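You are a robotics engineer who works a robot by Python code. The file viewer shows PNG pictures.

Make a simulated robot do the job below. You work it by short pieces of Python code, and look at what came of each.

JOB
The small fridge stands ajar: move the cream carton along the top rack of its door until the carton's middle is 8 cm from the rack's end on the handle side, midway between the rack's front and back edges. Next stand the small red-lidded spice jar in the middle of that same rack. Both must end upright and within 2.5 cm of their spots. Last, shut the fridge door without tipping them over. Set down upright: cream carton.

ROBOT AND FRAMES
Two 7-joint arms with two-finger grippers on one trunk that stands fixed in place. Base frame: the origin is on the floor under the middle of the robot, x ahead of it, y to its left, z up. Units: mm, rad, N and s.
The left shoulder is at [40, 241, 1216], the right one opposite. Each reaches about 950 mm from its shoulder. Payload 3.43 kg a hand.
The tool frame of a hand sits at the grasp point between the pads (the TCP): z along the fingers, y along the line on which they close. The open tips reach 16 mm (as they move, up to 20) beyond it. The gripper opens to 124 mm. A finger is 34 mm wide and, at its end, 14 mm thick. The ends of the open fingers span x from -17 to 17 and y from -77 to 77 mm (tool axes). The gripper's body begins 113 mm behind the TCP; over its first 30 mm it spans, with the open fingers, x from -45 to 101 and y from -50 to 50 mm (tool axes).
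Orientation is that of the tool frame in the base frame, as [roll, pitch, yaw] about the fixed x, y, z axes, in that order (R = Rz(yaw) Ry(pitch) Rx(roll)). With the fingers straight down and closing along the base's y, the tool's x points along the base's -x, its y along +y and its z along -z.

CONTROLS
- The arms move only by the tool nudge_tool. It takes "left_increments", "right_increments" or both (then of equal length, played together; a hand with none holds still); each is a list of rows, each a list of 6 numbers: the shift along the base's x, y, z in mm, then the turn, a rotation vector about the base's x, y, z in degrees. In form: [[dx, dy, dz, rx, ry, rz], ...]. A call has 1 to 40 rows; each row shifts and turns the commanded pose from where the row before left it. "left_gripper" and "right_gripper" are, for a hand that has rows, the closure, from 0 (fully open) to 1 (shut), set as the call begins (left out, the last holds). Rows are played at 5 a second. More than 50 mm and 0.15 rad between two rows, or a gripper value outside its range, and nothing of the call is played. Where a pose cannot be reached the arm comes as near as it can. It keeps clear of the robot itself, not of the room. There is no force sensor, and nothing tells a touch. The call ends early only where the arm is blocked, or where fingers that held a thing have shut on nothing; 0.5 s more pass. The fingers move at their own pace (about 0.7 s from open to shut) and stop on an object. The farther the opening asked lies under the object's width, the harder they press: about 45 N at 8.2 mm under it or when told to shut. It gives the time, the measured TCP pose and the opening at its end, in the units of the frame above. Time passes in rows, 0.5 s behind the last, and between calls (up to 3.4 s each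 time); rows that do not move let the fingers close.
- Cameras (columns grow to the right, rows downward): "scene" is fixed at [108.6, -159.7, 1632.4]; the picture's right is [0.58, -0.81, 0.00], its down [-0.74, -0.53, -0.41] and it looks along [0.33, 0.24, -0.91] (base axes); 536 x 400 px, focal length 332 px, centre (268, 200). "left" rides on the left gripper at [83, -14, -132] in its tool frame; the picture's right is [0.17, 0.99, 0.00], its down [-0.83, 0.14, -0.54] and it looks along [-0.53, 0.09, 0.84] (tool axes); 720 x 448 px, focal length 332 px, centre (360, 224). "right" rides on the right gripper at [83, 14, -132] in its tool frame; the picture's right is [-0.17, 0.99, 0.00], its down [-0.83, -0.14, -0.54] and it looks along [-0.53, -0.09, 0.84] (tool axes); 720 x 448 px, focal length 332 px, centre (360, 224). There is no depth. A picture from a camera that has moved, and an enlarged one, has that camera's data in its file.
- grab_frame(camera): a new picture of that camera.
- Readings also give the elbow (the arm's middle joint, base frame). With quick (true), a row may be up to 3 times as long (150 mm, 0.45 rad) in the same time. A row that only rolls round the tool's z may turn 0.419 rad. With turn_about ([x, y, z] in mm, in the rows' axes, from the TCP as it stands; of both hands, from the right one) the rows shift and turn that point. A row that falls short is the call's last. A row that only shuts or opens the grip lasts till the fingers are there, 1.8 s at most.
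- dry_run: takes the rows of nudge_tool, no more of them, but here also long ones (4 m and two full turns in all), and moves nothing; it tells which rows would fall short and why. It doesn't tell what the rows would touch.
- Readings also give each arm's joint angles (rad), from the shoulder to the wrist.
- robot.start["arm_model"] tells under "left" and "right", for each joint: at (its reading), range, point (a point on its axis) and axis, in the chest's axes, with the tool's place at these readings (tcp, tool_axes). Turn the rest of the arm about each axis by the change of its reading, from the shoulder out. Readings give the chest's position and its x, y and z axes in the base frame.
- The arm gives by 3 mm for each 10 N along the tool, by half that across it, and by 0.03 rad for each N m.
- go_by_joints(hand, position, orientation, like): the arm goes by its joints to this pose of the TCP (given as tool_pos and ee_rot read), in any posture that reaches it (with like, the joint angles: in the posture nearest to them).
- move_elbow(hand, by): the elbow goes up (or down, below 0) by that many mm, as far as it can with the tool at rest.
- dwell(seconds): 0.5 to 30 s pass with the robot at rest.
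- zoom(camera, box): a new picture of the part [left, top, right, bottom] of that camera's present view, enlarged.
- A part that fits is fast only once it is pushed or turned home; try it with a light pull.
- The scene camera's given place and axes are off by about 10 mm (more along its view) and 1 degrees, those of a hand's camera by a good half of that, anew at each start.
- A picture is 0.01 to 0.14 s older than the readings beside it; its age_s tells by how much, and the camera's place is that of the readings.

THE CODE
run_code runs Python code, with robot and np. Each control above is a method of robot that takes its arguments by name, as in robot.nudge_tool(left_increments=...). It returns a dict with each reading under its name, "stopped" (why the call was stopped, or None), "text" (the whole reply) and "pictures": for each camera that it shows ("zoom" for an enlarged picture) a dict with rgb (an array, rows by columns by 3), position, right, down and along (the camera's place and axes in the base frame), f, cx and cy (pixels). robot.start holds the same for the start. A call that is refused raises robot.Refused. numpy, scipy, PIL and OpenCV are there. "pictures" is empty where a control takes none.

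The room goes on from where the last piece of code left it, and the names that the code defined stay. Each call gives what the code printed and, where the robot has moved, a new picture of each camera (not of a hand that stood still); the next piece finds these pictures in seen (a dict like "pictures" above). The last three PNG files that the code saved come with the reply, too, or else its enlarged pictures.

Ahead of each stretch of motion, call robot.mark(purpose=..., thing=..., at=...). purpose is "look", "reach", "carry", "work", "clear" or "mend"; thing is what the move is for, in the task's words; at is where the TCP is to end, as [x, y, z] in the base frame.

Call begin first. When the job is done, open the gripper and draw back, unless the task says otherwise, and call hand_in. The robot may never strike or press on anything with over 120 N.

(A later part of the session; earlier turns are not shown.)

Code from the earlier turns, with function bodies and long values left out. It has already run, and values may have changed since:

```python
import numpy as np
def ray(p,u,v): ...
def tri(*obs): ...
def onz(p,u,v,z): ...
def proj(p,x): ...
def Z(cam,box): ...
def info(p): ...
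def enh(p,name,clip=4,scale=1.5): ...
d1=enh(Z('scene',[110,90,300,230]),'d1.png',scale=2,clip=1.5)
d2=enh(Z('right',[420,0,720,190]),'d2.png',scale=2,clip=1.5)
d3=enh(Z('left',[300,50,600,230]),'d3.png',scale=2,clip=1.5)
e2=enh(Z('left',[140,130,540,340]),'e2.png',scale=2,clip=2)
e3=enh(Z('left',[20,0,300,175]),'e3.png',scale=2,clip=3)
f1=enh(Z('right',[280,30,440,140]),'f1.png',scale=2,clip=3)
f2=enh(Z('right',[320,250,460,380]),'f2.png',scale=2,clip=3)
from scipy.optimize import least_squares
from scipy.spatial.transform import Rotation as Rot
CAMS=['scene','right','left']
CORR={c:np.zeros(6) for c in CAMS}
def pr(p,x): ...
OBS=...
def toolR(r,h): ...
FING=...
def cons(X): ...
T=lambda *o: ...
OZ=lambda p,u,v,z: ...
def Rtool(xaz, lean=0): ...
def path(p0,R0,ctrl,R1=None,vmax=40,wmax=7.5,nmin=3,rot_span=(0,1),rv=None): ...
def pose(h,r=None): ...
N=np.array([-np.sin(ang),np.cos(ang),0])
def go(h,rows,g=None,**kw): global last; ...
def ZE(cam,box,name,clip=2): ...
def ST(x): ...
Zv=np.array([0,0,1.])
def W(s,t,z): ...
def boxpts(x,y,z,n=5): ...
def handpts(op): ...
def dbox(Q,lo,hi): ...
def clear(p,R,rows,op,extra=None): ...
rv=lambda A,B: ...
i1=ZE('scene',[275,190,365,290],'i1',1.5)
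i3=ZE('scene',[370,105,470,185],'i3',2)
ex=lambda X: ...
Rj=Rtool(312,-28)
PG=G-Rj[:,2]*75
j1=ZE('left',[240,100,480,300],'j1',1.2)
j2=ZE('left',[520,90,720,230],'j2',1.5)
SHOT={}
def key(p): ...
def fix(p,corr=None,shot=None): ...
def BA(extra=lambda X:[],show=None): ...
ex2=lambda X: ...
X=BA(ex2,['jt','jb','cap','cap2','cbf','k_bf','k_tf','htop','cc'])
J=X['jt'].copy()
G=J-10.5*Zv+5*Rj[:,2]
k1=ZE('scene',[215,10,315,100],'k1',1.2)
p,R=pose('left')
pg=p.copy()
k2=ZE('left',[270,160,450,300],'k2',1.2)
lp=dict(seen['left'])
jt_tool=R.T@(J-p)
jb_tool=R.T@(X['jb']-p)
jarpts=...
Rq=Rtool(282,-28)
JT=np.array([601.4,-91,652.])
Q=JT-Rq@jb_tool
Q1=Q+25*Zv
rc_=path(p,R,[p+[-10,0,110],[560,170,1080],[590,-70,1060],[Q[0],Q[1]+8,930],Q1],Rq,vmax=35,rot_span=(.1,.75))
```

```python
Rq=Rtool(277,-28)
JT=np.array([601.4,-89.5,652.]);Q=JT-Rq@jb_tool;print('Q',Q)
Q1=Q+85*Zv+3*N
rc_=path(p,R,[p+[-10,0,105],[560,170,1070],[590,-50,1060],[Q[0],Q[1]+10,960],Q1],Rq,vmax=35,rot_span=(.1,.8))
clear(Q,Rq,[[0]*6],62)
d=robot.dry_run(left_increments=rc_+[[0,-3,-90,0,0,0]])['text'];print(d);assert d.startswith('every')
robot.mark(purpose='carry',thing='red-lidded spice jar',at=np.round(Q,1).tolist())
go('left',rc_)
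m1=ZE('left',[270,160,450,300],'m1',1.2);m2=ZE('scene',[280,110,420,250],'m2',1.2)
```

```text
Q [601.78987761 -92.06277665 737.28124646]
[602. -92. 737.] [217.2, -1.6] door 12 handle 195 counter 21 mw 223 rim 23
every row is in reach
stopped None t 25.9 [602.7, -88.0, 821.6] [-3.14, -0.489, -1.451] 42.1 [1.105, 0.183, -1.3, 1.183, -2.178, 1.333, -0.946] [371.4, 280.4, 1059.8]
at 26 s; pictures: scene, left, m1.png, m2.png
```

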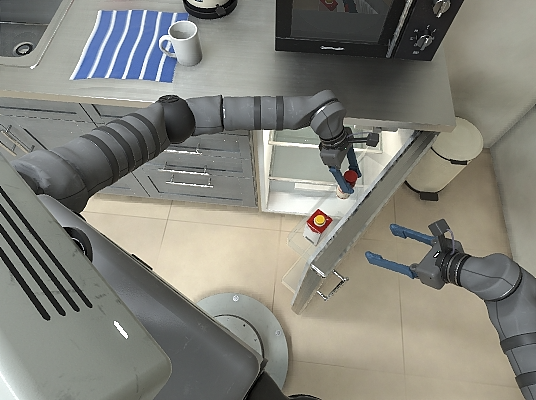

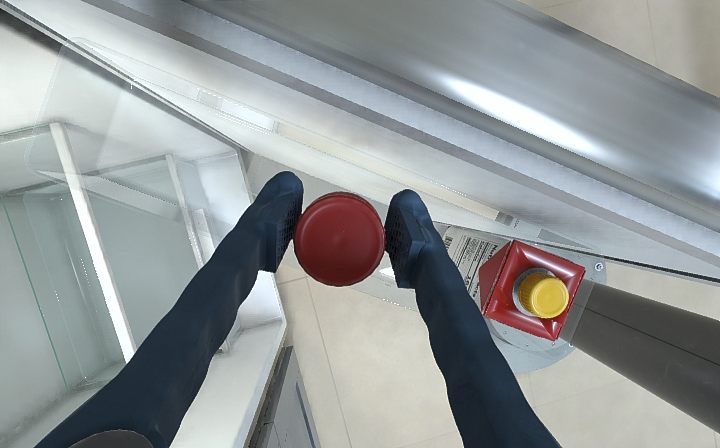

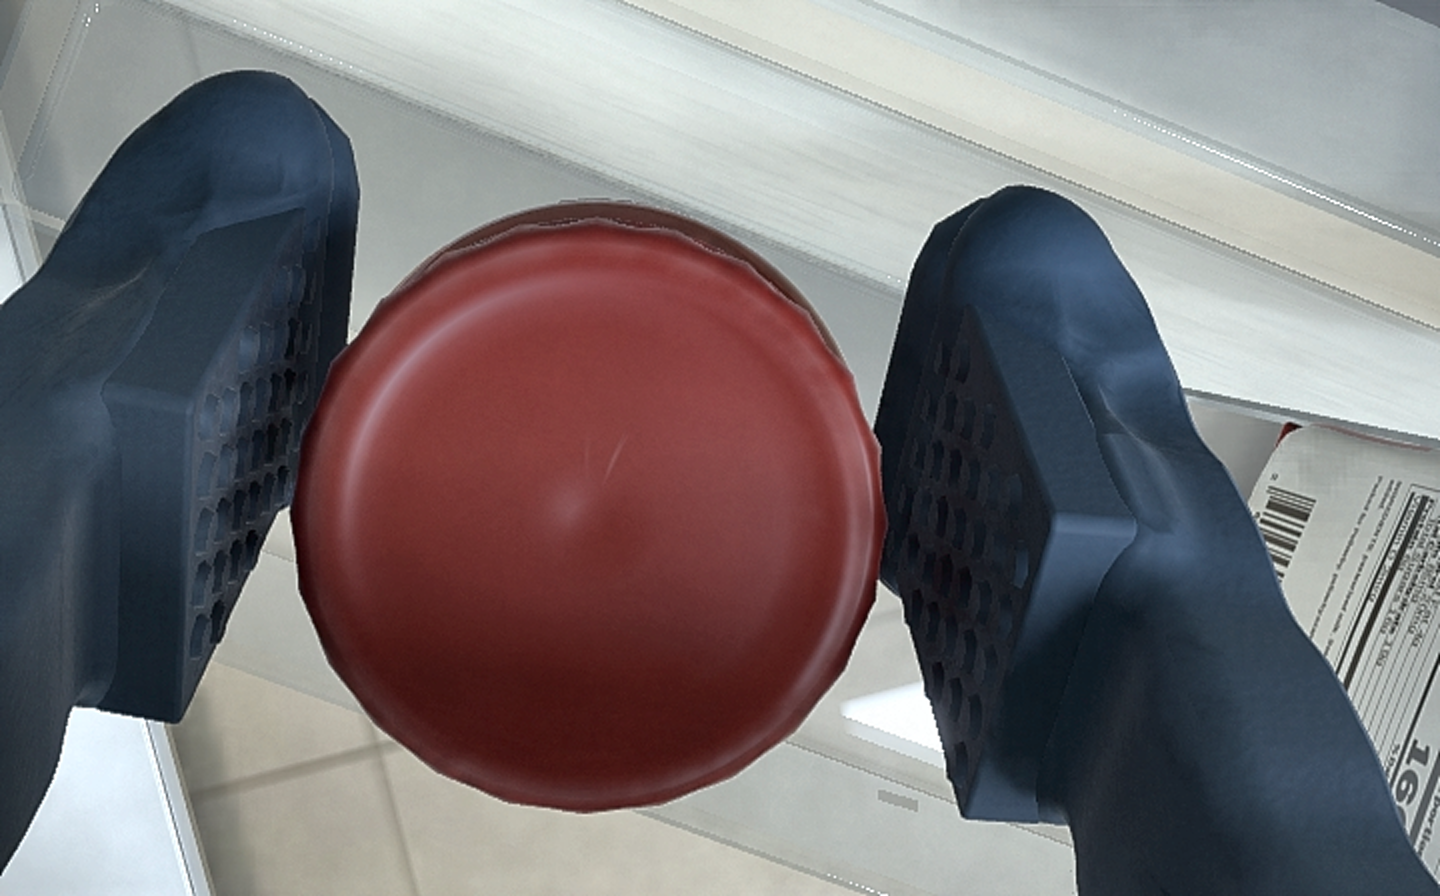

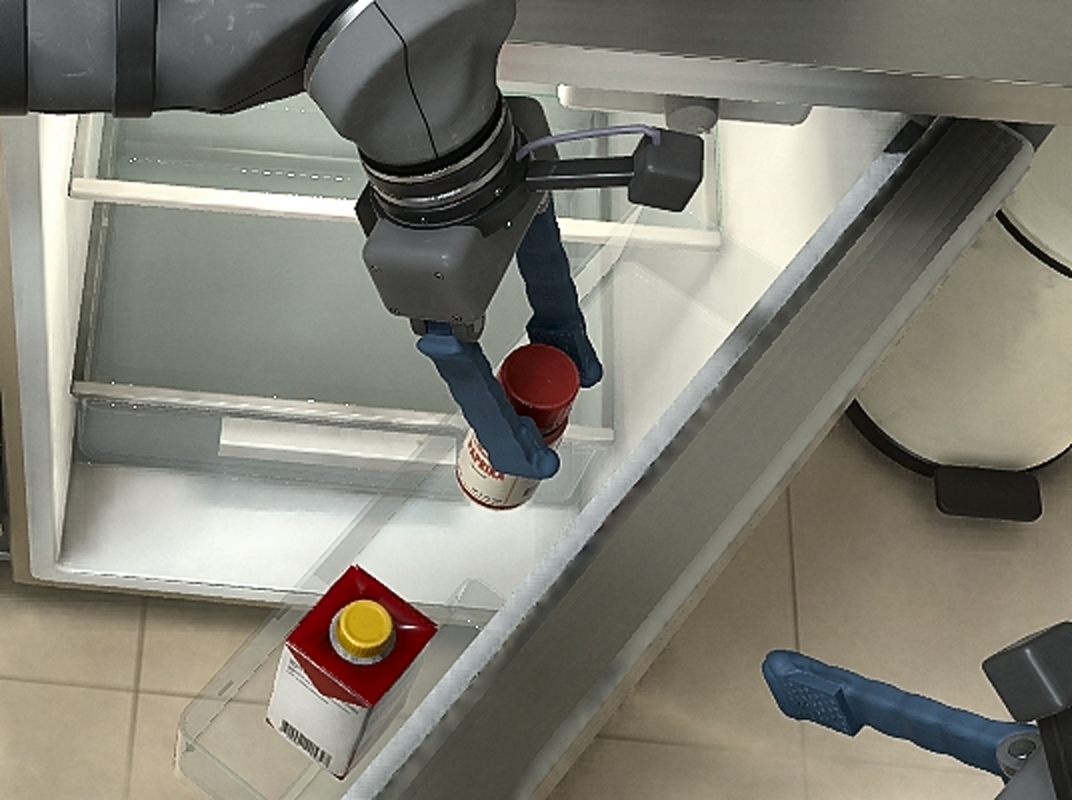

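```python
m3=ZE('left',[420,205,630,350],'m3',1.2)
OBS['jh']=[(m1,590,528),(m2,540,377)]
print(T(*OBS['jh']),pose('left')[0]+pose('left')[1]@jt_tool, pr(fix(m3),X['cap2']))
```

```text
(array([606. , -83. , 833.8]), [1.3, 1.3]) [602.62171374 -85.25507335 836.89805161] [912.19583059 558.39008277]
at 26 s; pictures: m3.png
```

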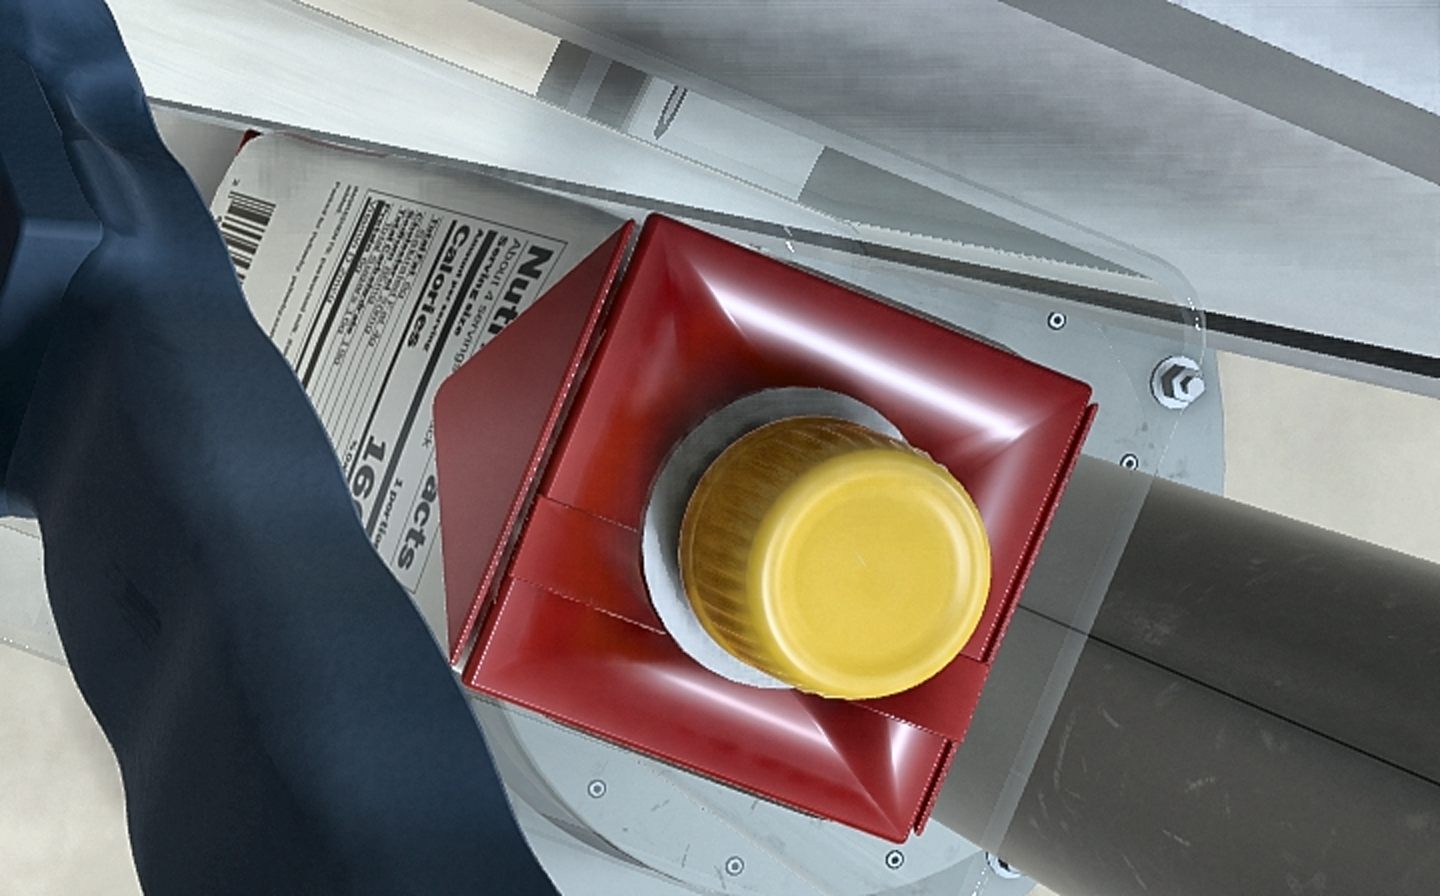

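```python
OBS['cap2'].append((m3,878,576));OBS['k_tf'].append((m3,908,845));OBS['k_td2'].append((m3,648,211))
OBS['jg']=[(k2,590,528),(k1,528,368)]
pn,Rn=pose('left');Rg=R.copy()
def ex3(X): return ex2(X)+list((Rn.T@(X['jh']-pn)-Rg.T@(X['jg']-pg))/1.0)+[(X['jg']-X['jt'])[2]/0.5]
X=BA(ex3,['jt','jb','jg','jh','cap','cap2','cbf','k_bf','k_tf','htop','cc','post'])
print(Rn.T@(X['jh']-pn), 'drop',X['jb'][2]-X['cbf'][2])
```

```text
scene [ 1.11 -4.42  0.55  1.1  -0.12  1.  ]
right [ 1.75  0.94 -4.69  0.41 -0.1  -0.07]
left [ 4.88 -1.97  4.82  0.54  0.49  0.29]
('left', np.float64(282.6), np.float64(187.0), np.float64(1327.1)) [-0.83 -0.16  0.    0.08 -0.    0.02]
('left', np.float64(618.1), np.float64(-96.7), np.float64(977.4)) [ 0.53 -0.54 -0.38  0.03  0.06 -0.01]
('left', np.float64(685.0), np.float64(288.0), np.float64(1215.6)) [-0.01  0.74  0.41 -0.09 -0.06  0.  ]
('left', np.float64(712.6), np.float64(263.5), np.float64(1151.6)) [ 0.36 -0.05  0.02  0.    0.02 -0.  ]
('right', np.float64(238.0), np.float64(-94.1), np.float64(1328.6)) [-0.69  0.25  0.21 -0.05 -0.04 -0.04]
('right', np.float64(469.2), np.float64(-282.3), np.float64(1031.9)) [-0.03  0.01 -0.24  0.04 -0.02  0.01]
('right', np.float64(622.7), np.float64(-6.8), np.float64(983.8)) [ 0.81 -0.23 -0.01  0.03  0.06  0.02]
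F [[ 12.2  55.8 -21.8]
 [-12.2  55.8 -21.8]] cost 30.33793671502145
jt [ 691.4  263.5 1012.1] [0.9 0.8 1.8] [0.8, 1.1, 0.6, 0.5]
jb [691.3 263.3 911.4] [1.4 1.  2.1] [0.9, 0.5, 0.3]
jg [ 694.4  266.6 1012.2] [0.9 0.9 1.9] [0.2, 2.6]
jh [605.1 -83.7 836.9] [0.9 0.7 2. ] [0.3, 1.0]
cap [602.3 -91.1 785.4] [0.9 0.8 1.6] [0.7, 0.3, 0.1]
cap2 [468.9 -76.  785.6] [0.8 0.8 1.5] [1.0, 0.6, 0.7, 0.4]
cbf [579.9 -62.5 651.4] [1.  0.8 1.9] [0.7, 0.8, 0.4, 0.2]
k_bf [446.3 -47.1 650.9] [1.3 1.3 2. ] [1.2, 0.7]
k_tf [445.6 -46.7 771.1] [1.  0.8 1.6] [1.4, 0.6, 0.2]
htop [ 358.4 -213.2  815.5] [0.9 0.8 1.5] [0.7, 0.6, 0.8, 0.7, 0.5]
cc [ 855.4 -250.3  907.7] [5.4 1.6 4.5] [0.4, 0.5]
post [ 362.3 -176.3  795.7] [1.1 1.1 2.2] [0.2, 0.1]
[  3.68711249  -2.9212975  -15.3761734 ] drop 260.00326842271363
at 26 s; pictures: none, as the robot has not moved
```

```python
p,R=pose('left');Q=np.array([p[0]-2.2,p[1]-5.5,736.5])
robot.mark(purpose='carry',thing='red-lidded spice jar',at=np.round(Q,1).tolist())
rows=path(p,R,[Q+40*Zv,Q+2*Zv],vmax=19)+[[0,0,-2,0,0,0]]
go('left',rows)
n1=ZE('left',[270,160,450,300],'n1',1.2);n2=ZE('scene',[280,110,420,250],'n2',1.2)
```

```text
stopped None t 27.7 [600.0, -94.0, 738.0] [-3.141, -0.491, -1.452] 42.1 [1.0, 0.106, -1.314, 0.99, -2.155, 1.19, -1.035] [354.4, 251.5, 1022.5]
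at 28 s; pictures: scene, left, n1.png, n2.png
```

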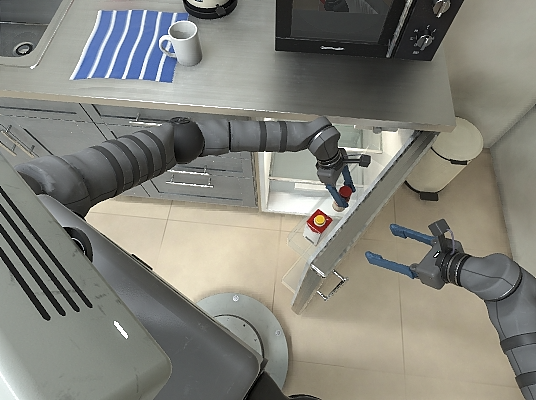

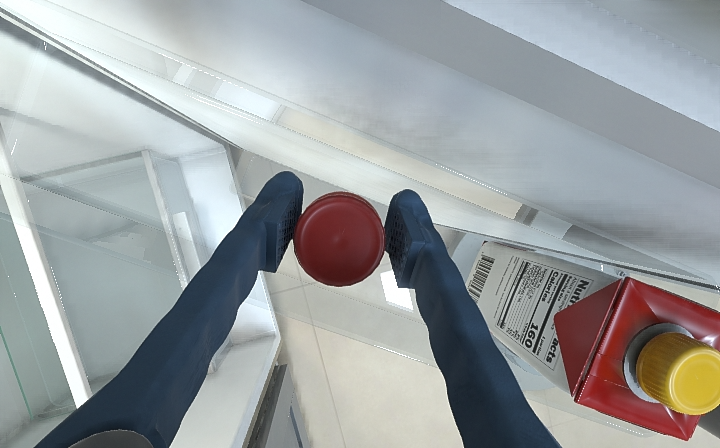

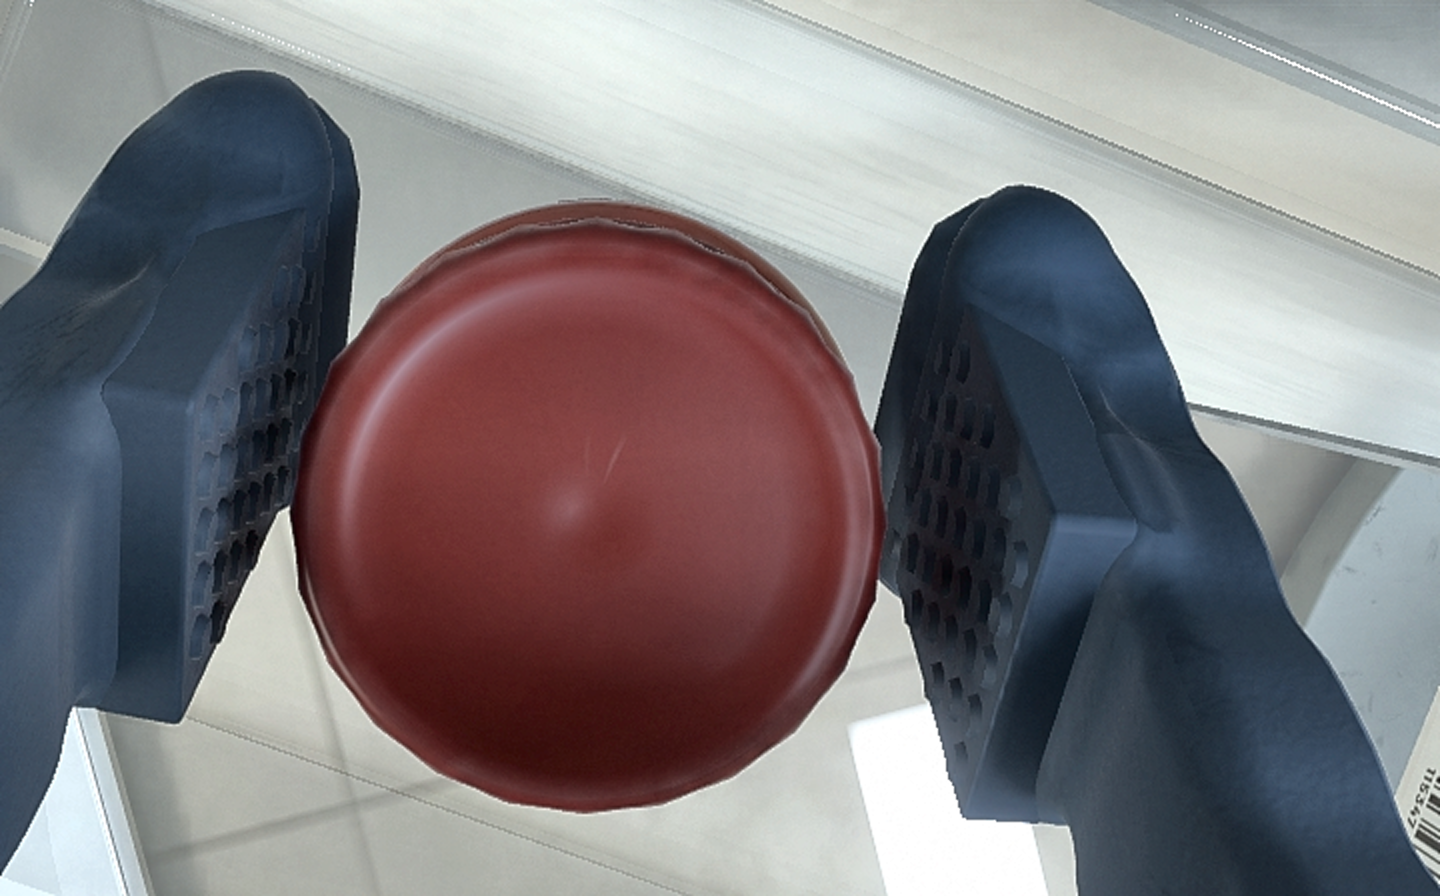

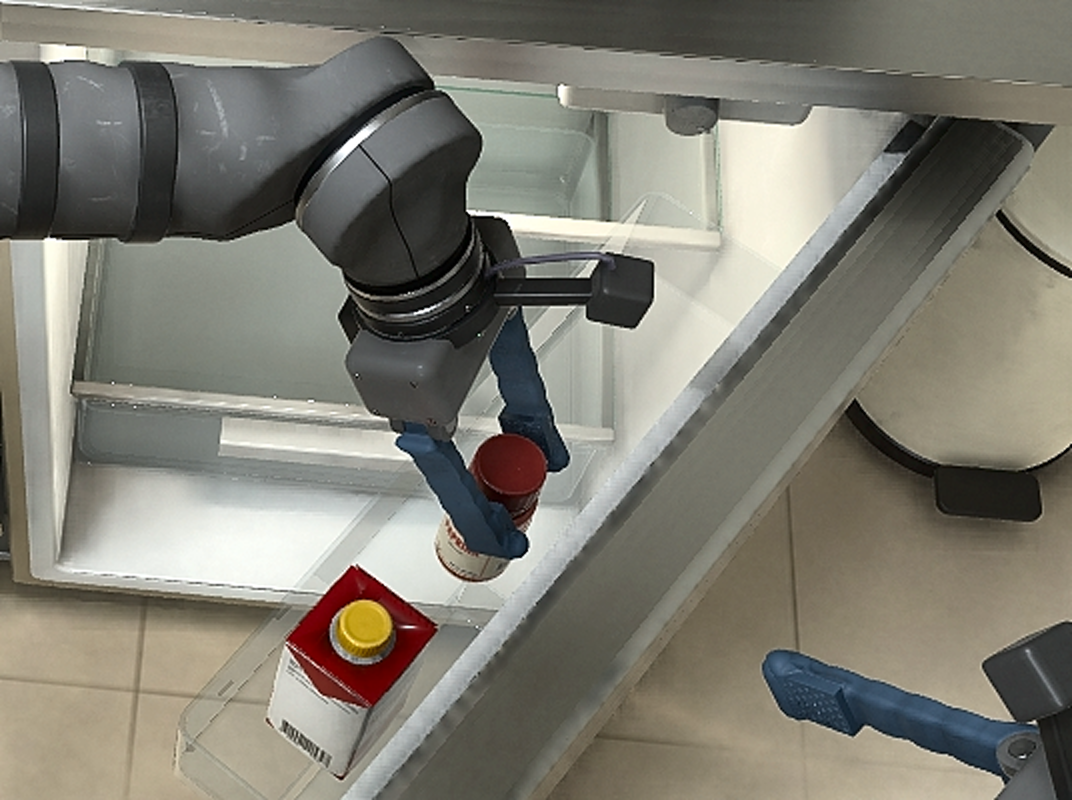

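```python
go('left',[[0,0,-2.2,0,0,0]])
PK=np.array([460,190,1060.])
robot.mark(purpose='clear',thing='red-lidded spice jar',at=PK.tolist())
go('left',[[0]*6],1-66/124)
p,R=pose('left')
ro=path(p,R,[p+[-3,22,120],p+[-20,70,260],PK],vmax=38)
clear(p,R,ro,66)
print(robot.dry_run(left_increments=ro)['text'])
```

```text
stopped None t 28.2 [600.1, -94.1, 737.7] [3.14, -0.489, -1.452] 42.1 [1.0, 0.105, -1.314, 0.988, -2.155, 1.19, -1.035] [351.4, 250.9, 1024.2]
stopped None t 28.9 [600.5, -93.8, 734.7] [3.14, -0.489, -1.452] 66.0 [0.998, 0.105, -1.316, 0.984, -2.155, 1.189, -1.037] [351.8, 247.5, 1025.8]
[600. -92. 742.] [215.8, -2.2] door 11 handle 191 counter 22 mw 224 rim 25
[600. -88. 762.] [214.6, 1.8] door 15 handle 192 counter 25 mw 223 rim 30
[598. -81. 792.] [212.0, 8.8] door 22 handle 192 counter 28 mw 221 rim 49
[594. -70. 826.] [207.5, 19.1] door 32 handle 193 counter 33 mw 219 rim 80
[589. -57. 860.] [200.8, 32.0] door 45 handle 197 counter 55 mw 217 rim 113
[582. -40. 893.] [191.8, 47.8] door 70 handle 206 counter 74 mw 215 rim 145
[573. -20. 923.] [180.6, 66.5] door 103 handle 221 counter 79 mw 214 rim 176
[562.   2. 950.] [167.1, 87.7] door 137 handle 239 counter 84 mw 212 rim 205
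[549.  27. 974.] [151.8, 111.1] door 170 handle 261 counter 89 mw 212 rim 233
[535.  54. 995.] [134.9, 136.2] door 203 handle 285 counter 99 mw 217 rim 261
[ 520.   82. 1014.] [116.8, 162.8] door 235 handle 310 counter 110 mw 227 rim 287
[ 504.  112. 1029.] [97.7, 190.2] door 266 handle 337 counter 122 mw 238 rim 313
[ 487.  141. 1043.] [78.2, 217.9] door 296 handle 364 counter 132 mw 251 rim 337
[ 473.  167. 1052.] [61.3, 241.7] door 321 handle 387 counter 140 mw 262 rim 357
[ 463.  184. 1058.] [49.9, 257.8] door 337 handle 403 counter 144 mw 270 rim 370
[ 460.  190. 1060.] [45.8, 263.5] door 343 handle 409 counter 146 mw 273 rim 374
every row is in reach
at 29 s; pictures: scene, left
```

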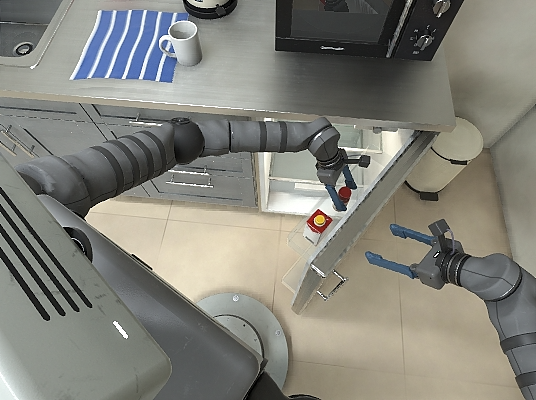

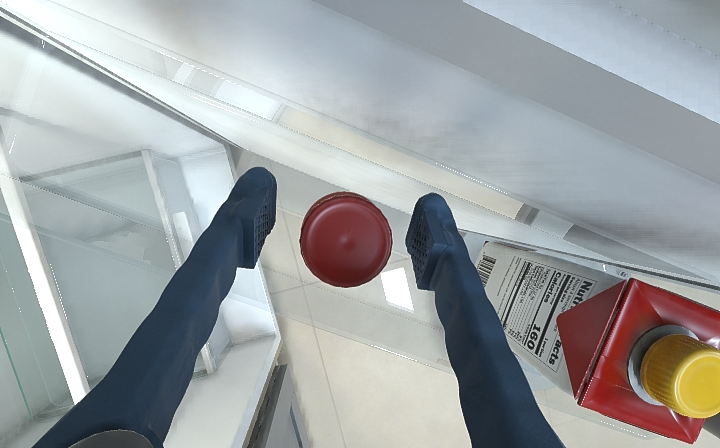

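```python
go('left',ro)
o1=ZE('scene',[280,130,410,270],'o1',1.5)
```

```text
stopped None t 32.7 [458.8, 188.9, 1060.5] [-3.141, -0.491, -1.453] 66.0 [1.307, 1.063, -1.068, 2.059, -1.861, 1.719, -0.991] [238.0, 546.7, 1178.4]
at 33 s; pictures: scene, left, o1.png
```

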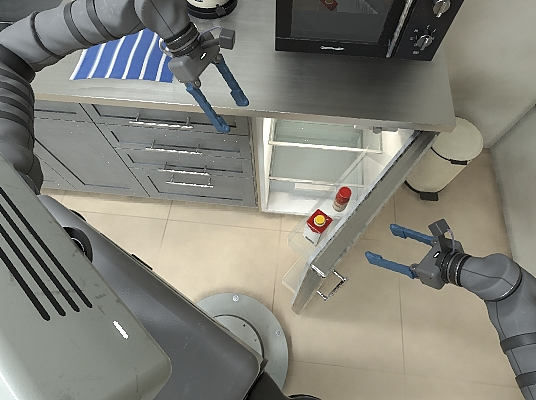

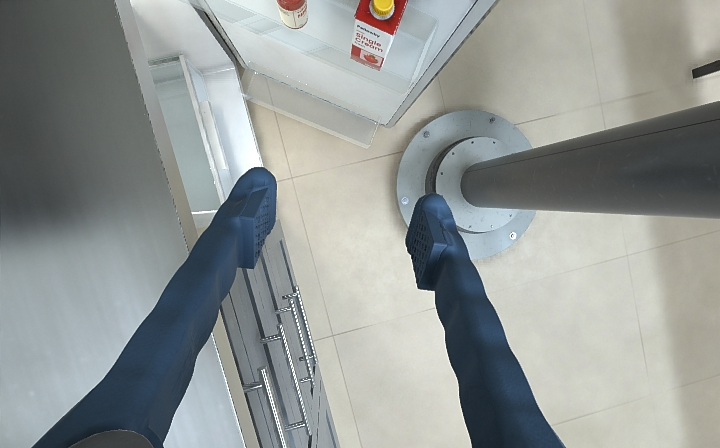

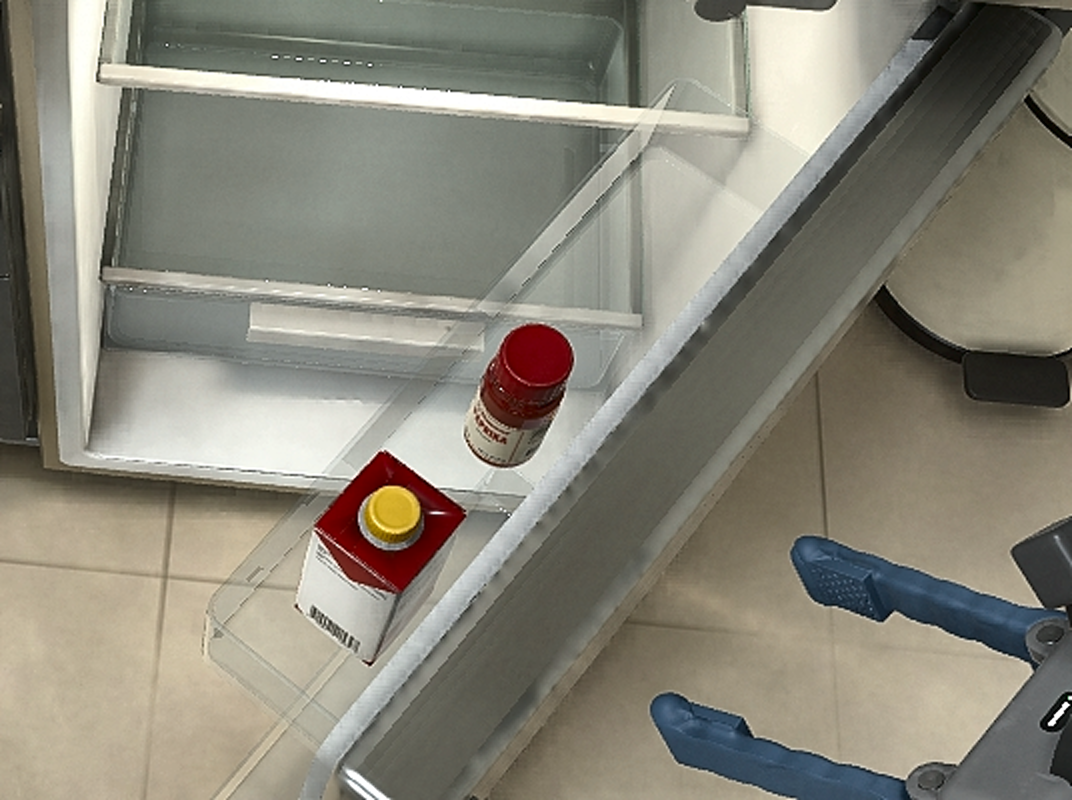

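```python
print('jar',ST(OZ(o1,538,355,752)),'carton',ST(OZ(o1,393,511,785.5)))
CE=np.array([*X['cc'][:2],0]);dd=X['h1l']-X['h1r'];print(np.degrees(np.arctan2(dd[1],dd[0])))
pts=[OZ(*o,911) for o in [(f2,343,841),(f2,1157,441),(e2,550,572),(d3,1400,660),(d1,300,77),(d1,900,124),(i3,901,210),(i3,10,139)]]
pts=np.array(pts);c=pts.mean(0);CD=np.linalg.svd(pts-c)[2][0];CD*=np.sign(CD[1]);CN=np.array([-CD[1],CD[0],0]);CE=pts[0]*[1,1,0];CE=CE+CN*((c-CE)@CN)
print(CE,CD,np.degrees(np.arctan2(CD[1],CD[0])),np.round((pts-CE)@CN,1))
def CC(x): x=np.array(x);return np.round([(x-CE)@CD,(x-CE)@CN,x[2]],1).tolist()
print('frin',CC(X['frin']))
print('door far outer',T((f2,428,655),(i3,700,300)),ST(T((f2,428,655),(i3,700,300))[0]),CC(T((f2,428,655),(i3,700,300))[0]))
o2=ZE('left',[130,0,330,230],'o2',2);o3=ZE('scene',[235,105,315,225],'o3',2)
```

```text
jar [214.5, 0.6, 752.0] carton [82.5, 0.1, 785.5]
118.56956214698185
[ 851.27320031 -248.26935759    0.        ] [-0.47871716  0.87796918 -0.        ] 118.60165088075316 [ 1.1  0.5 -0.1  1.  -0.6 -0.8 -0.5 -0.7]
frin [528.2, -67.5, 84.8]
door far outer (array([ 856.6, -224.2,  843.7]), [2.1, 2.1]) [484.8, -105.5, 843.7] [18.6, -16.2, 843.7]
at 33 s; pictures: o2.png, o3.png
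```

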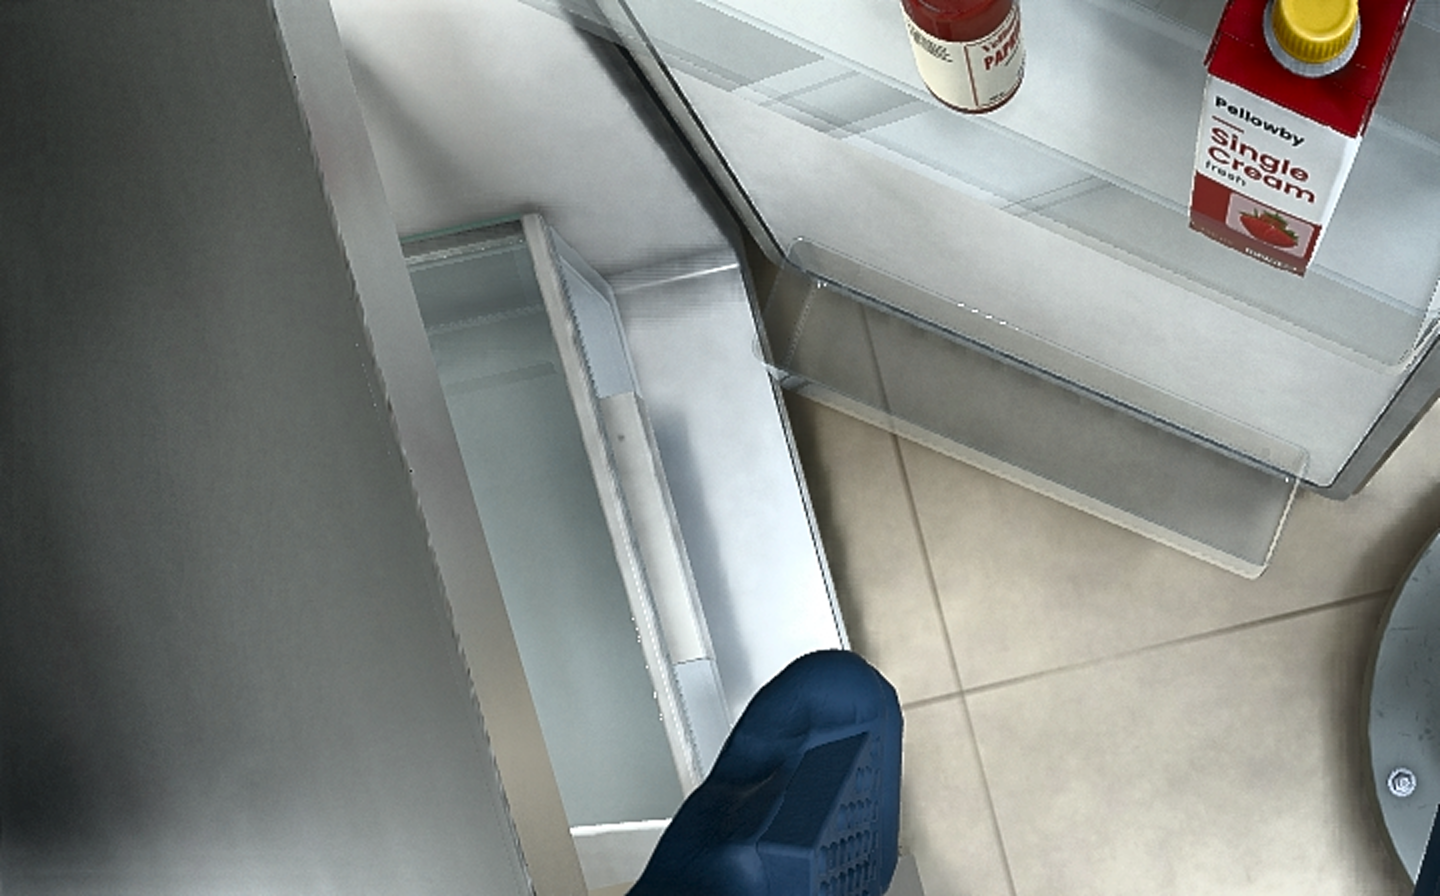

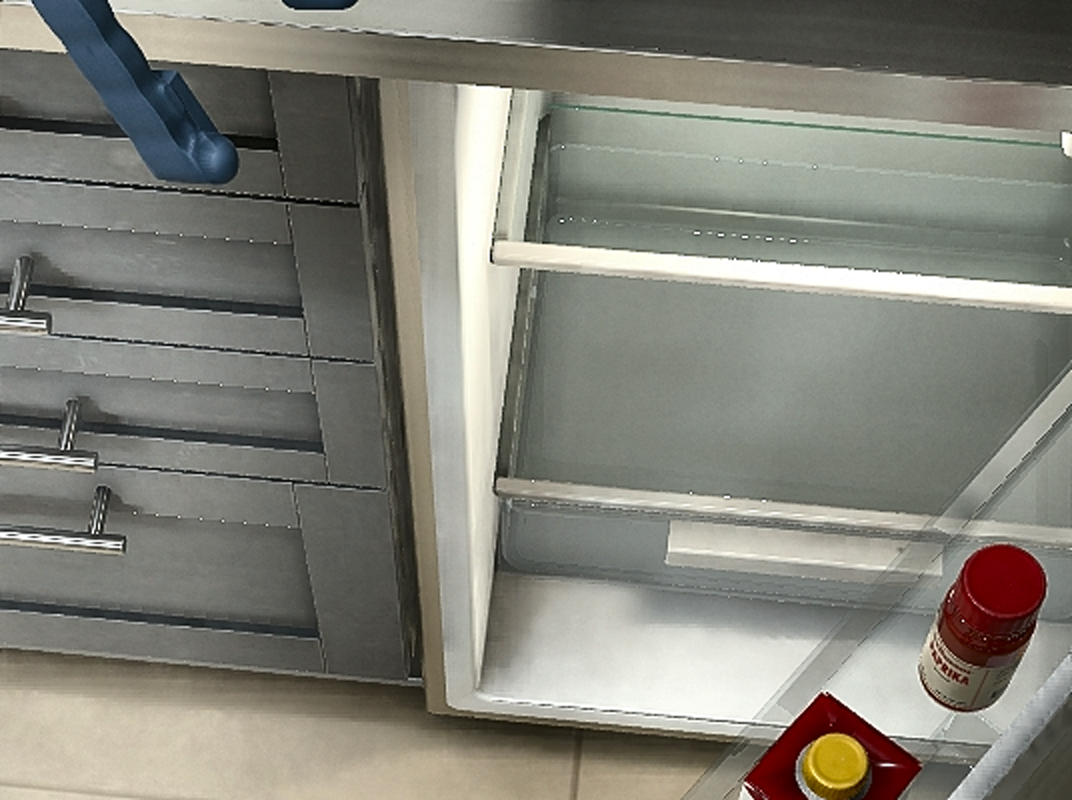

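```python
def vline(*obs):
    A=[];b=[]
    for p,u,v in obs:
        o,d=ray(fix(p),u,v);n=np.array([-d[1],d[0]]);n/=np.linalg.norm(n);A.append(n);b.append(n@o[:2])
    x=np.linalg.lstsq(np.array(A),np.array(b),rcond=None)[0]
    return np.r_[x,0],np.round(np.array(A)@x-b,1)
x,r=vline((o3,412,100),(o3,447,700),(d3,292,405),(d3,304,860),(d2,267,573),(d2,585,893));print(CC(x),r)
print(CC(T((o3,447,707),(d3,292,405),(d2,267,573))[0]),CC(T((o3,427,712),(d3,313,394),(d2,279,556))[0]))
print('post',ST(X['post']),'handle',ST(X['htop']))
print('gasket face',[ST(vline((f1,721,300),(f1,723,600),(e3,700,97),(e3,1200,93))[0])])
for z in(835,840): print('outer face',[ST(OZ(*o,z)) for o in[(f1,375,600),(f1,405,880),(f2,350,80),(f2,415,620)]])
print('post root from right cam',ST(OZ(f1,384,718,795.7)))
```

```text
[550.0, -67.6, 0.0] [-0.5 -2.9 -1.2  1.4 -0.8  4. ]
[551.6, -67.8, 50.1] [568.6, -72.0, 25.5]
post [-11.7, -111.2, 795.7] handle [-11.7, -148.3, 815.5]
gasket face [[-44.0, -47.7, 0.0]]
outer face [[-40.8, -109.3, 835.0], [9.7, -110.2, 835.0], [249.6, -110.6, 835.0], [476.4, -111.2, 835.0]]
outer face [[-41.9, -108.8, 840.0], [8.1, -109.5, 840.0], [245.6, -109.9, 840.0], [470.1, -110.5, 840.0]]
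post root from right cam [-10.4, -115.8, 795.7]
at 33 s; pictures: none, as the robot has not moved
```

```python
def closed(s,t): return CE+(515.1-s)*CD+(-115.7-t)*CN
sol=least_squares(lambda x:(W(x[0],x[1],0)-closed(*x))[:2],[480,-100]).x;HG=W(*sol,0);print('hinge',sol,HG)
TH=173.8-118.6
def Rz(d): return Rot.from_euler('z',d,degrees=True).as_matrix()
def pushpose(th,off=-133):
    return HG+Rz(-th)@(W(95,off,790)-HG), Rtool(80-th*(80-32)/TH,-60)
def torows(ps):
    return [np.round(np.r_[b[0]-a[0],np.degrees(Rot.from_matrix(b[1]@a[1].T).as_rotvec())],3).tolist() for a,b in zip(ps,ps[1:])]
p,R=pose('right')
p0,R0=pushpose(-1.6)
app=path(p,R,[W(95,-172,815),W(95,-165,792),p0],R0,vmax=24)
st=[.7,.7,.8,1.1,1.6,2.1,2.6,2.8,2.8,2.8,2.8,2.8,2.7,2.4,2.1,1.7,1.3,.9,.4]
th=-1.6+np.r_[0,np.cumsum(st)];print(th[-1])
rows1=app+torows([pushpose(a) for a in th])
rows2=torows([pushpose(a) for a in np.linspace(th[-1],TH+1,8)])
clear(p,R,app,30);print();clear(*pushpose(th[-1]),rows2,0)
print(robot.dry_run(right_increments=rows1+rows2)['text'],CC(pushpose(TH)[0]))
```

```text
hinge [484.97557149 -91.29477501] [ 858.27915502 -210.13783784    0.        ]
33.49999999999999
[ 461. -247.  870.] [94.4, -171.3] door 43 handle 74 counter 303 mw 520 rim 240
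[ 462. -247.  850.] [94.6, -170.9] door 37 handle 69 counter 303 mw 521 rim 229
[ 462. -246.  829.] [94.8, -169.3] door 36 handle 68 counter 304 mw 523 rim 218
[ 463. -241.  809.] [95.1, -165.1] door 32 handle 65 counter 304 mw 524 rim 205
[ 465. -230.  793.] [95.7, -153.5] door 20 handle 63 counter 300 mw 520 rim 189
[ 466. -220.  790.] [96.3, -143.9] door 11 handle 61 counter 295 mw 515 rim 179

[544.  25. 790.] [147.5, 108.6] door 0 handle 56 counter 133 mw 347 rim 64
[558.  42. 790.] [159.4, 127.3] door 0 handle 69 counter 117 mw 328 rim 74
[573.  59. 790.] [172.3, 145.4] door 5 handle 77 counter 102 mw 309 rim 83
[589.  75. 790.] [186.2, 162.7] door 10 handle 88 counter 89 mw 290 rim 84
[605.  89. 790.] [201.0, 179.2] door 25 handle 99 counter 78 mw 271 rim 85
[623. 103. 790.] [216.8, 194.9] door 39 handle 114 counter 67 mw 252 rim 89
[641. 116. 790.] [233.4, 209.6] door 54 handle 132 counter 57 mw 233 rim 96
every row is in reach [420.1, 17.3, 790.0]
at 33 s; pictures: scene
```

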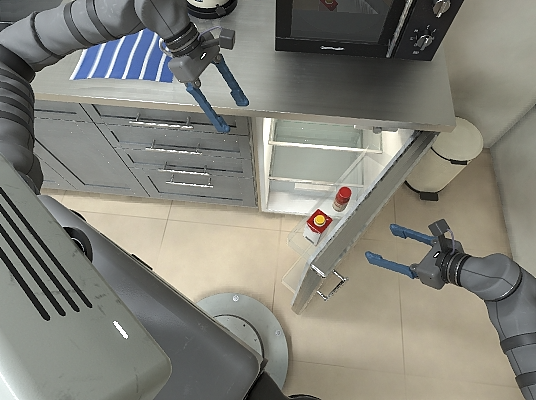

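```python
robot.mark(purpose='reach',thing='fridge door',at=np.round(p0,1).tolist())
go('right',app,1.0)
robot.mark(purpose='work',thing='fridge door',at=np.round(pushpose(TH)[0],1).tolist())
go('right',rows1[len(app):])
print(pushpose(th[-1])[0])
q1=ZE('scene',[250,110,450,260],'q1',1.2);q2=ZE('left',[100,0,460,230],'q2',1.2)
```

```text
stopped None t 34.4 [467.5, -220.4, 788.8] [-3.136, -1.045, 1.411] 0.0 [0.613, 1.086, -1.15, 1.599, -1.025, 0.934, -1.922] [165.6, -553.4, 1063.1]
stopped None t 38.7 [531.5, 7.8, 789.3] [-3.133, -1.044, 0.879] 0.0 [0.461, 0.586, -1.028, 1.826, -2.759, 0.618, 0.021] [194.1, -422.0, 936.2]
[531.59216829   6.8780253  790.        ]
at 39 s; pictures: scene, right, q1.png, q2.png
```

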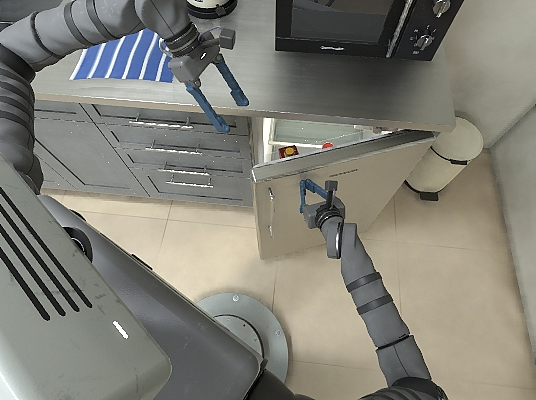

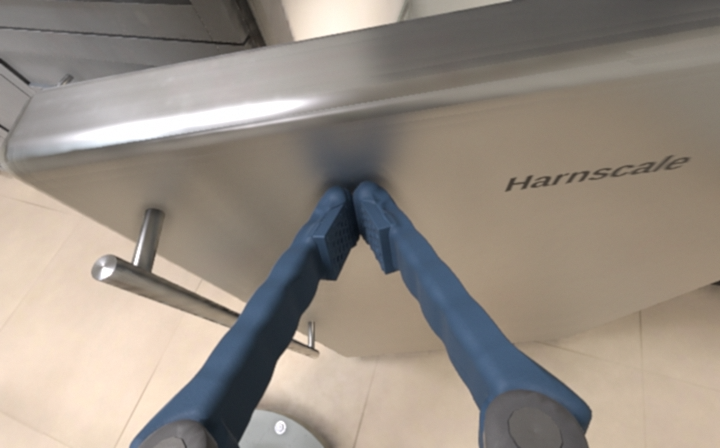

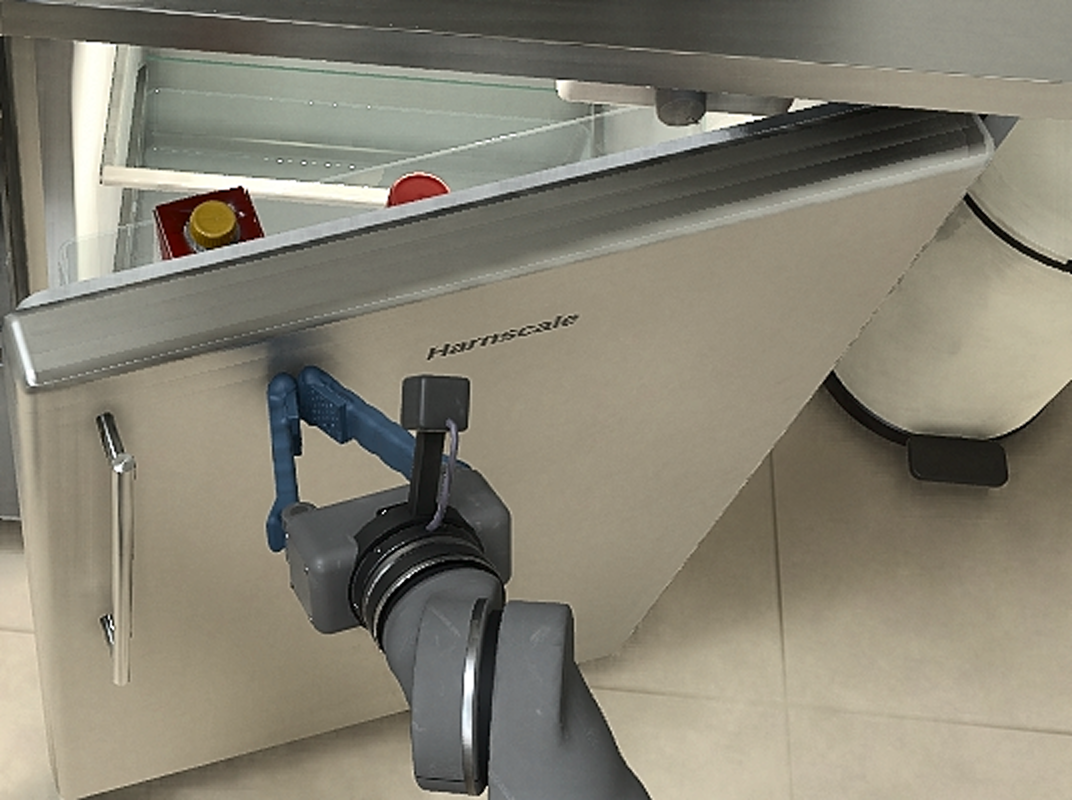

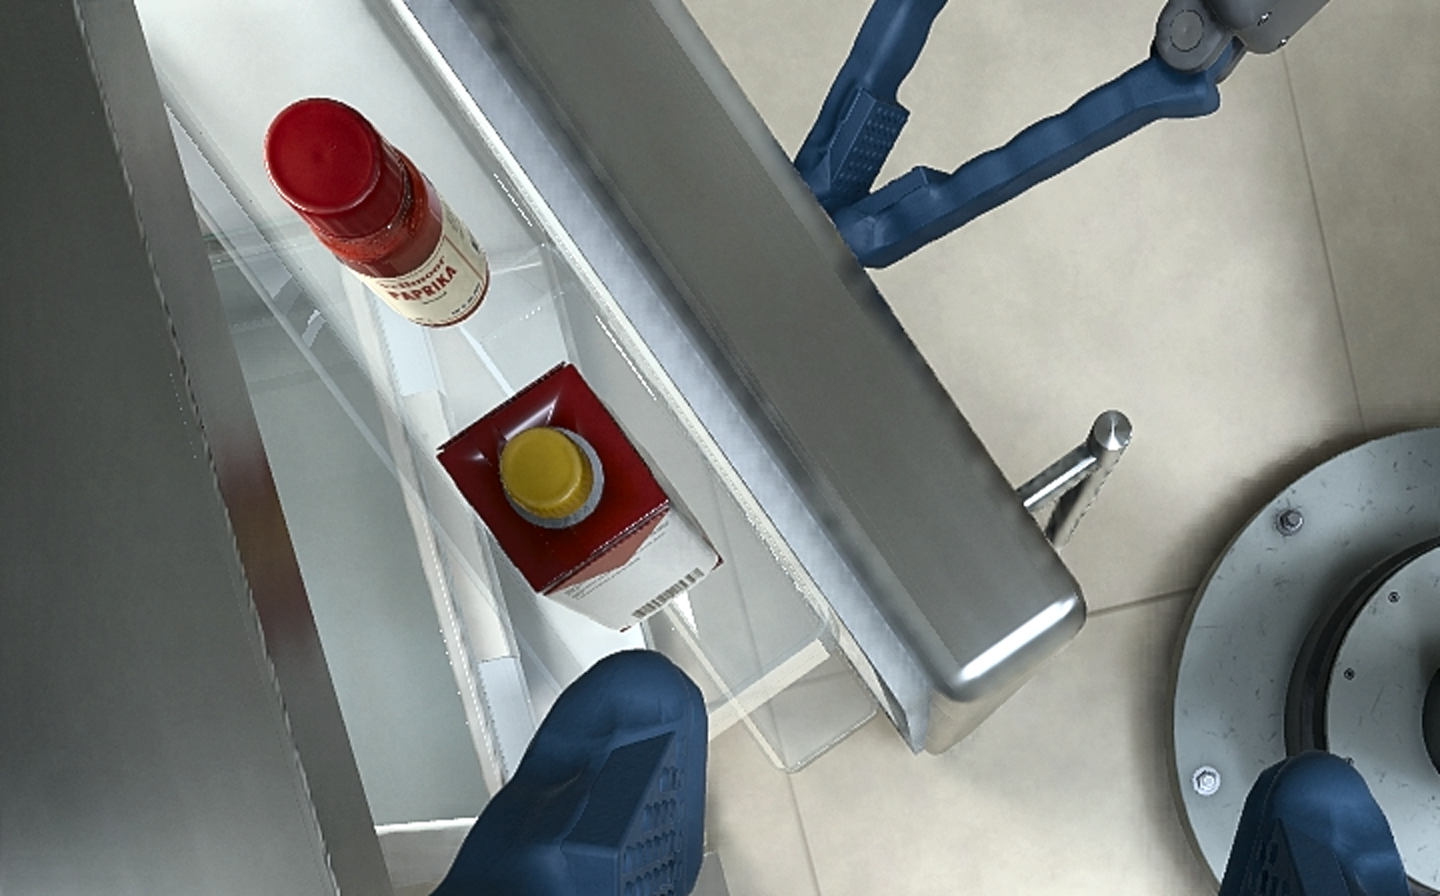

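```python
rp=dict(seen['right']);rp['cam']='right'
ht,e=T((q1,124,462),(q2,1112,430),(rp,103,268));print(ht,e)
a0=X['htop']-HG;a1=ht-HG
dth=np.degrees(np.arctan2(a0[1],a0[0])-np.arctan2(a1[1],a1[0]))%360;print(dth,np.linalg.norm(a0[:2]),np.linalg.norm(a1[:2]))
back=lambda x:ST(HG+Rz(dth)@(np.array(x)-HG))
print('carton',back(T((q1,212,219),(q2,540,470))[0]),'jar',back(OZ(q2,321,155,752)),'tcp',back(pose('right')[0]))
st2=np.array([.5,1.0,1.5,1.9,2.1,2.1,2.0,1.8,1.6,1.4,1.2,1.0,.9,.8,.7,.6,.5,.4,.3])
th2=th[-1]+np.r_[0,np.cumsum(st2)];print(th2[-1])
rows2=torows([pushpose(a) for a in th2])
print(robot.dry_run(right_increments=rows2+[list(CN*100)+[0,0,0]])['text'])
```

```text
[439.9  61.9 814.4] [0.7, 0.6, 1.1]
33.37944049439466 499.9298402216719 499.04479014183534
carton [84.6, 1.0, 783.7] jar [216.2, 0.8, 752.0] tcp [94.3, -131.5, 789.3]
55.8
right hand would fall short: row 5, 6, 7, 8, 9, 10, 11, 12, 13, 14, 15, 16, 17, 18, 19, 20 (row 5: joint 5 at its end (1 is at the shoulder); short by 11.0 mm and 0.017 rad; another posture of the arm reaches the last pose)
at 39 s; pictures: scene
```

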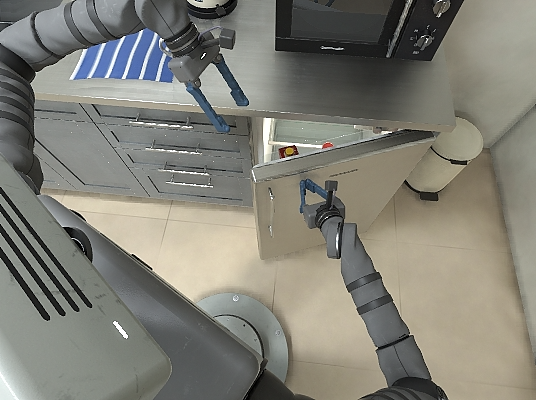

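```python
az0=80-th[-1]*48/TH
def pp2(a,az1,l1,off=-131.5,dz=0):
    f=np.clip((a-th[-1])/(TH-th[-1]),0,1.05)
    return HG+Rz(-a)@(W(95,off,790+dz*f)-HG), Rtool(az0+f*(az1-az0),-60+f*(l1+60))
for az1 in (50,42,32):
    for l1 in (-48,-60,-72):
        r=torows([pp2(a,az1,l1) for a in th2])
        print(az1,l1,robot.dry_run(right_increments=r+[list(CN*100)+[0,0,0]])['text'][:150])
```

```text
50 -48 every row is in reach
50 -60 every row is in reach
50 -72 every row is in reach
42 -48 right hand would fall short: row 6, 7, 8, 9, 10, 11, 12, 13, 14, 15, 16, 20 (row 6: joint 5 at its end (1 is at the shoulder); short by 13.0 mm and 0.
42 -60 right hand would fall short: row 8, 9, 10, 11, 12, 13, 14, 15, 16, 17, 18, 19, 20 (row 8: joint 5 at its end (1 is at the shoulder); short by 11.0 mm 
42 -72 every row is in reach
32 -48 right hand would fall short: row 4, 5, 6, 7, 8, 9, 10, 11, 12, 13, 14, 15, 16, 17, 18, 19, 20 (row 4: joint 5 at its end (1 is at the shoulder); short
32 -60 right hand would fall short: row 5, 6, 7, 8, 9, 10, 11, 12, 13, 14, 15, 16, 17, 18, 19, 20 (row 5: joint 5 at its end (1 is at the shoulder); short by
32 -72 right hand would fall short: row 7, 8, 9, 10, 11, 12, 13, 14, 15, 16, 17, 18, 19, 20 (row 7: joint 5 at its end (1 is at the shoulder); short by 8.0 m
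at 39 s; pictures: scene
```

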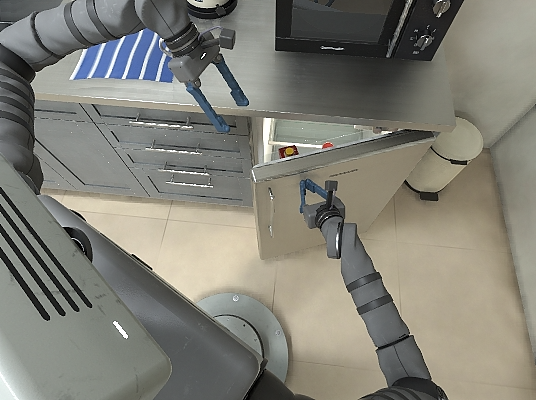

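```python
th2=th[-1]+np.r_[0,np.cumsum(st2)]*(55.7-th[-1])/st2.sum()
rows2=torows([pp2(a,48,-70) for a in th2])
d=robot.dry_run(right_increments=rows2+[list(CN*100)+[0,0,0]])['text'];print(d);assert d.startswith('every')
pe,Re=pp2(th2[-1],48,-70);clear(pe,Re,[[0]*6],0)
robot.mark(purpose='work',thing='fridge door',at=np.round(pe,1).tolist())
go('right',rows2)
print(CC(pe),CC(pose('right')[0]))
s1=ZE('scene',[230,100,460,260],'s1',1.2);s2=ZE('left',[80,0,440,300],'s2',1.2)
```

```text
every row is in reach
[639. 115. 790.] [232.0, 208.2] door 0 handle 106 counter 59 mw 231 rim 68
stopped None t 43.0 [633.5, 110.8, 788.8] [3.138, -1.225, 0.841] 0.0 [0.543, 0.209, -0.962, 1.342, -2.639, 0.349, -0.127] [242.7, -293.0, 912.9]
[420.4, 12.4, 790.0] [419.5, 19.3, 788.8]
at 43 s; pictures: scene, right, s1.png, s2.png
```

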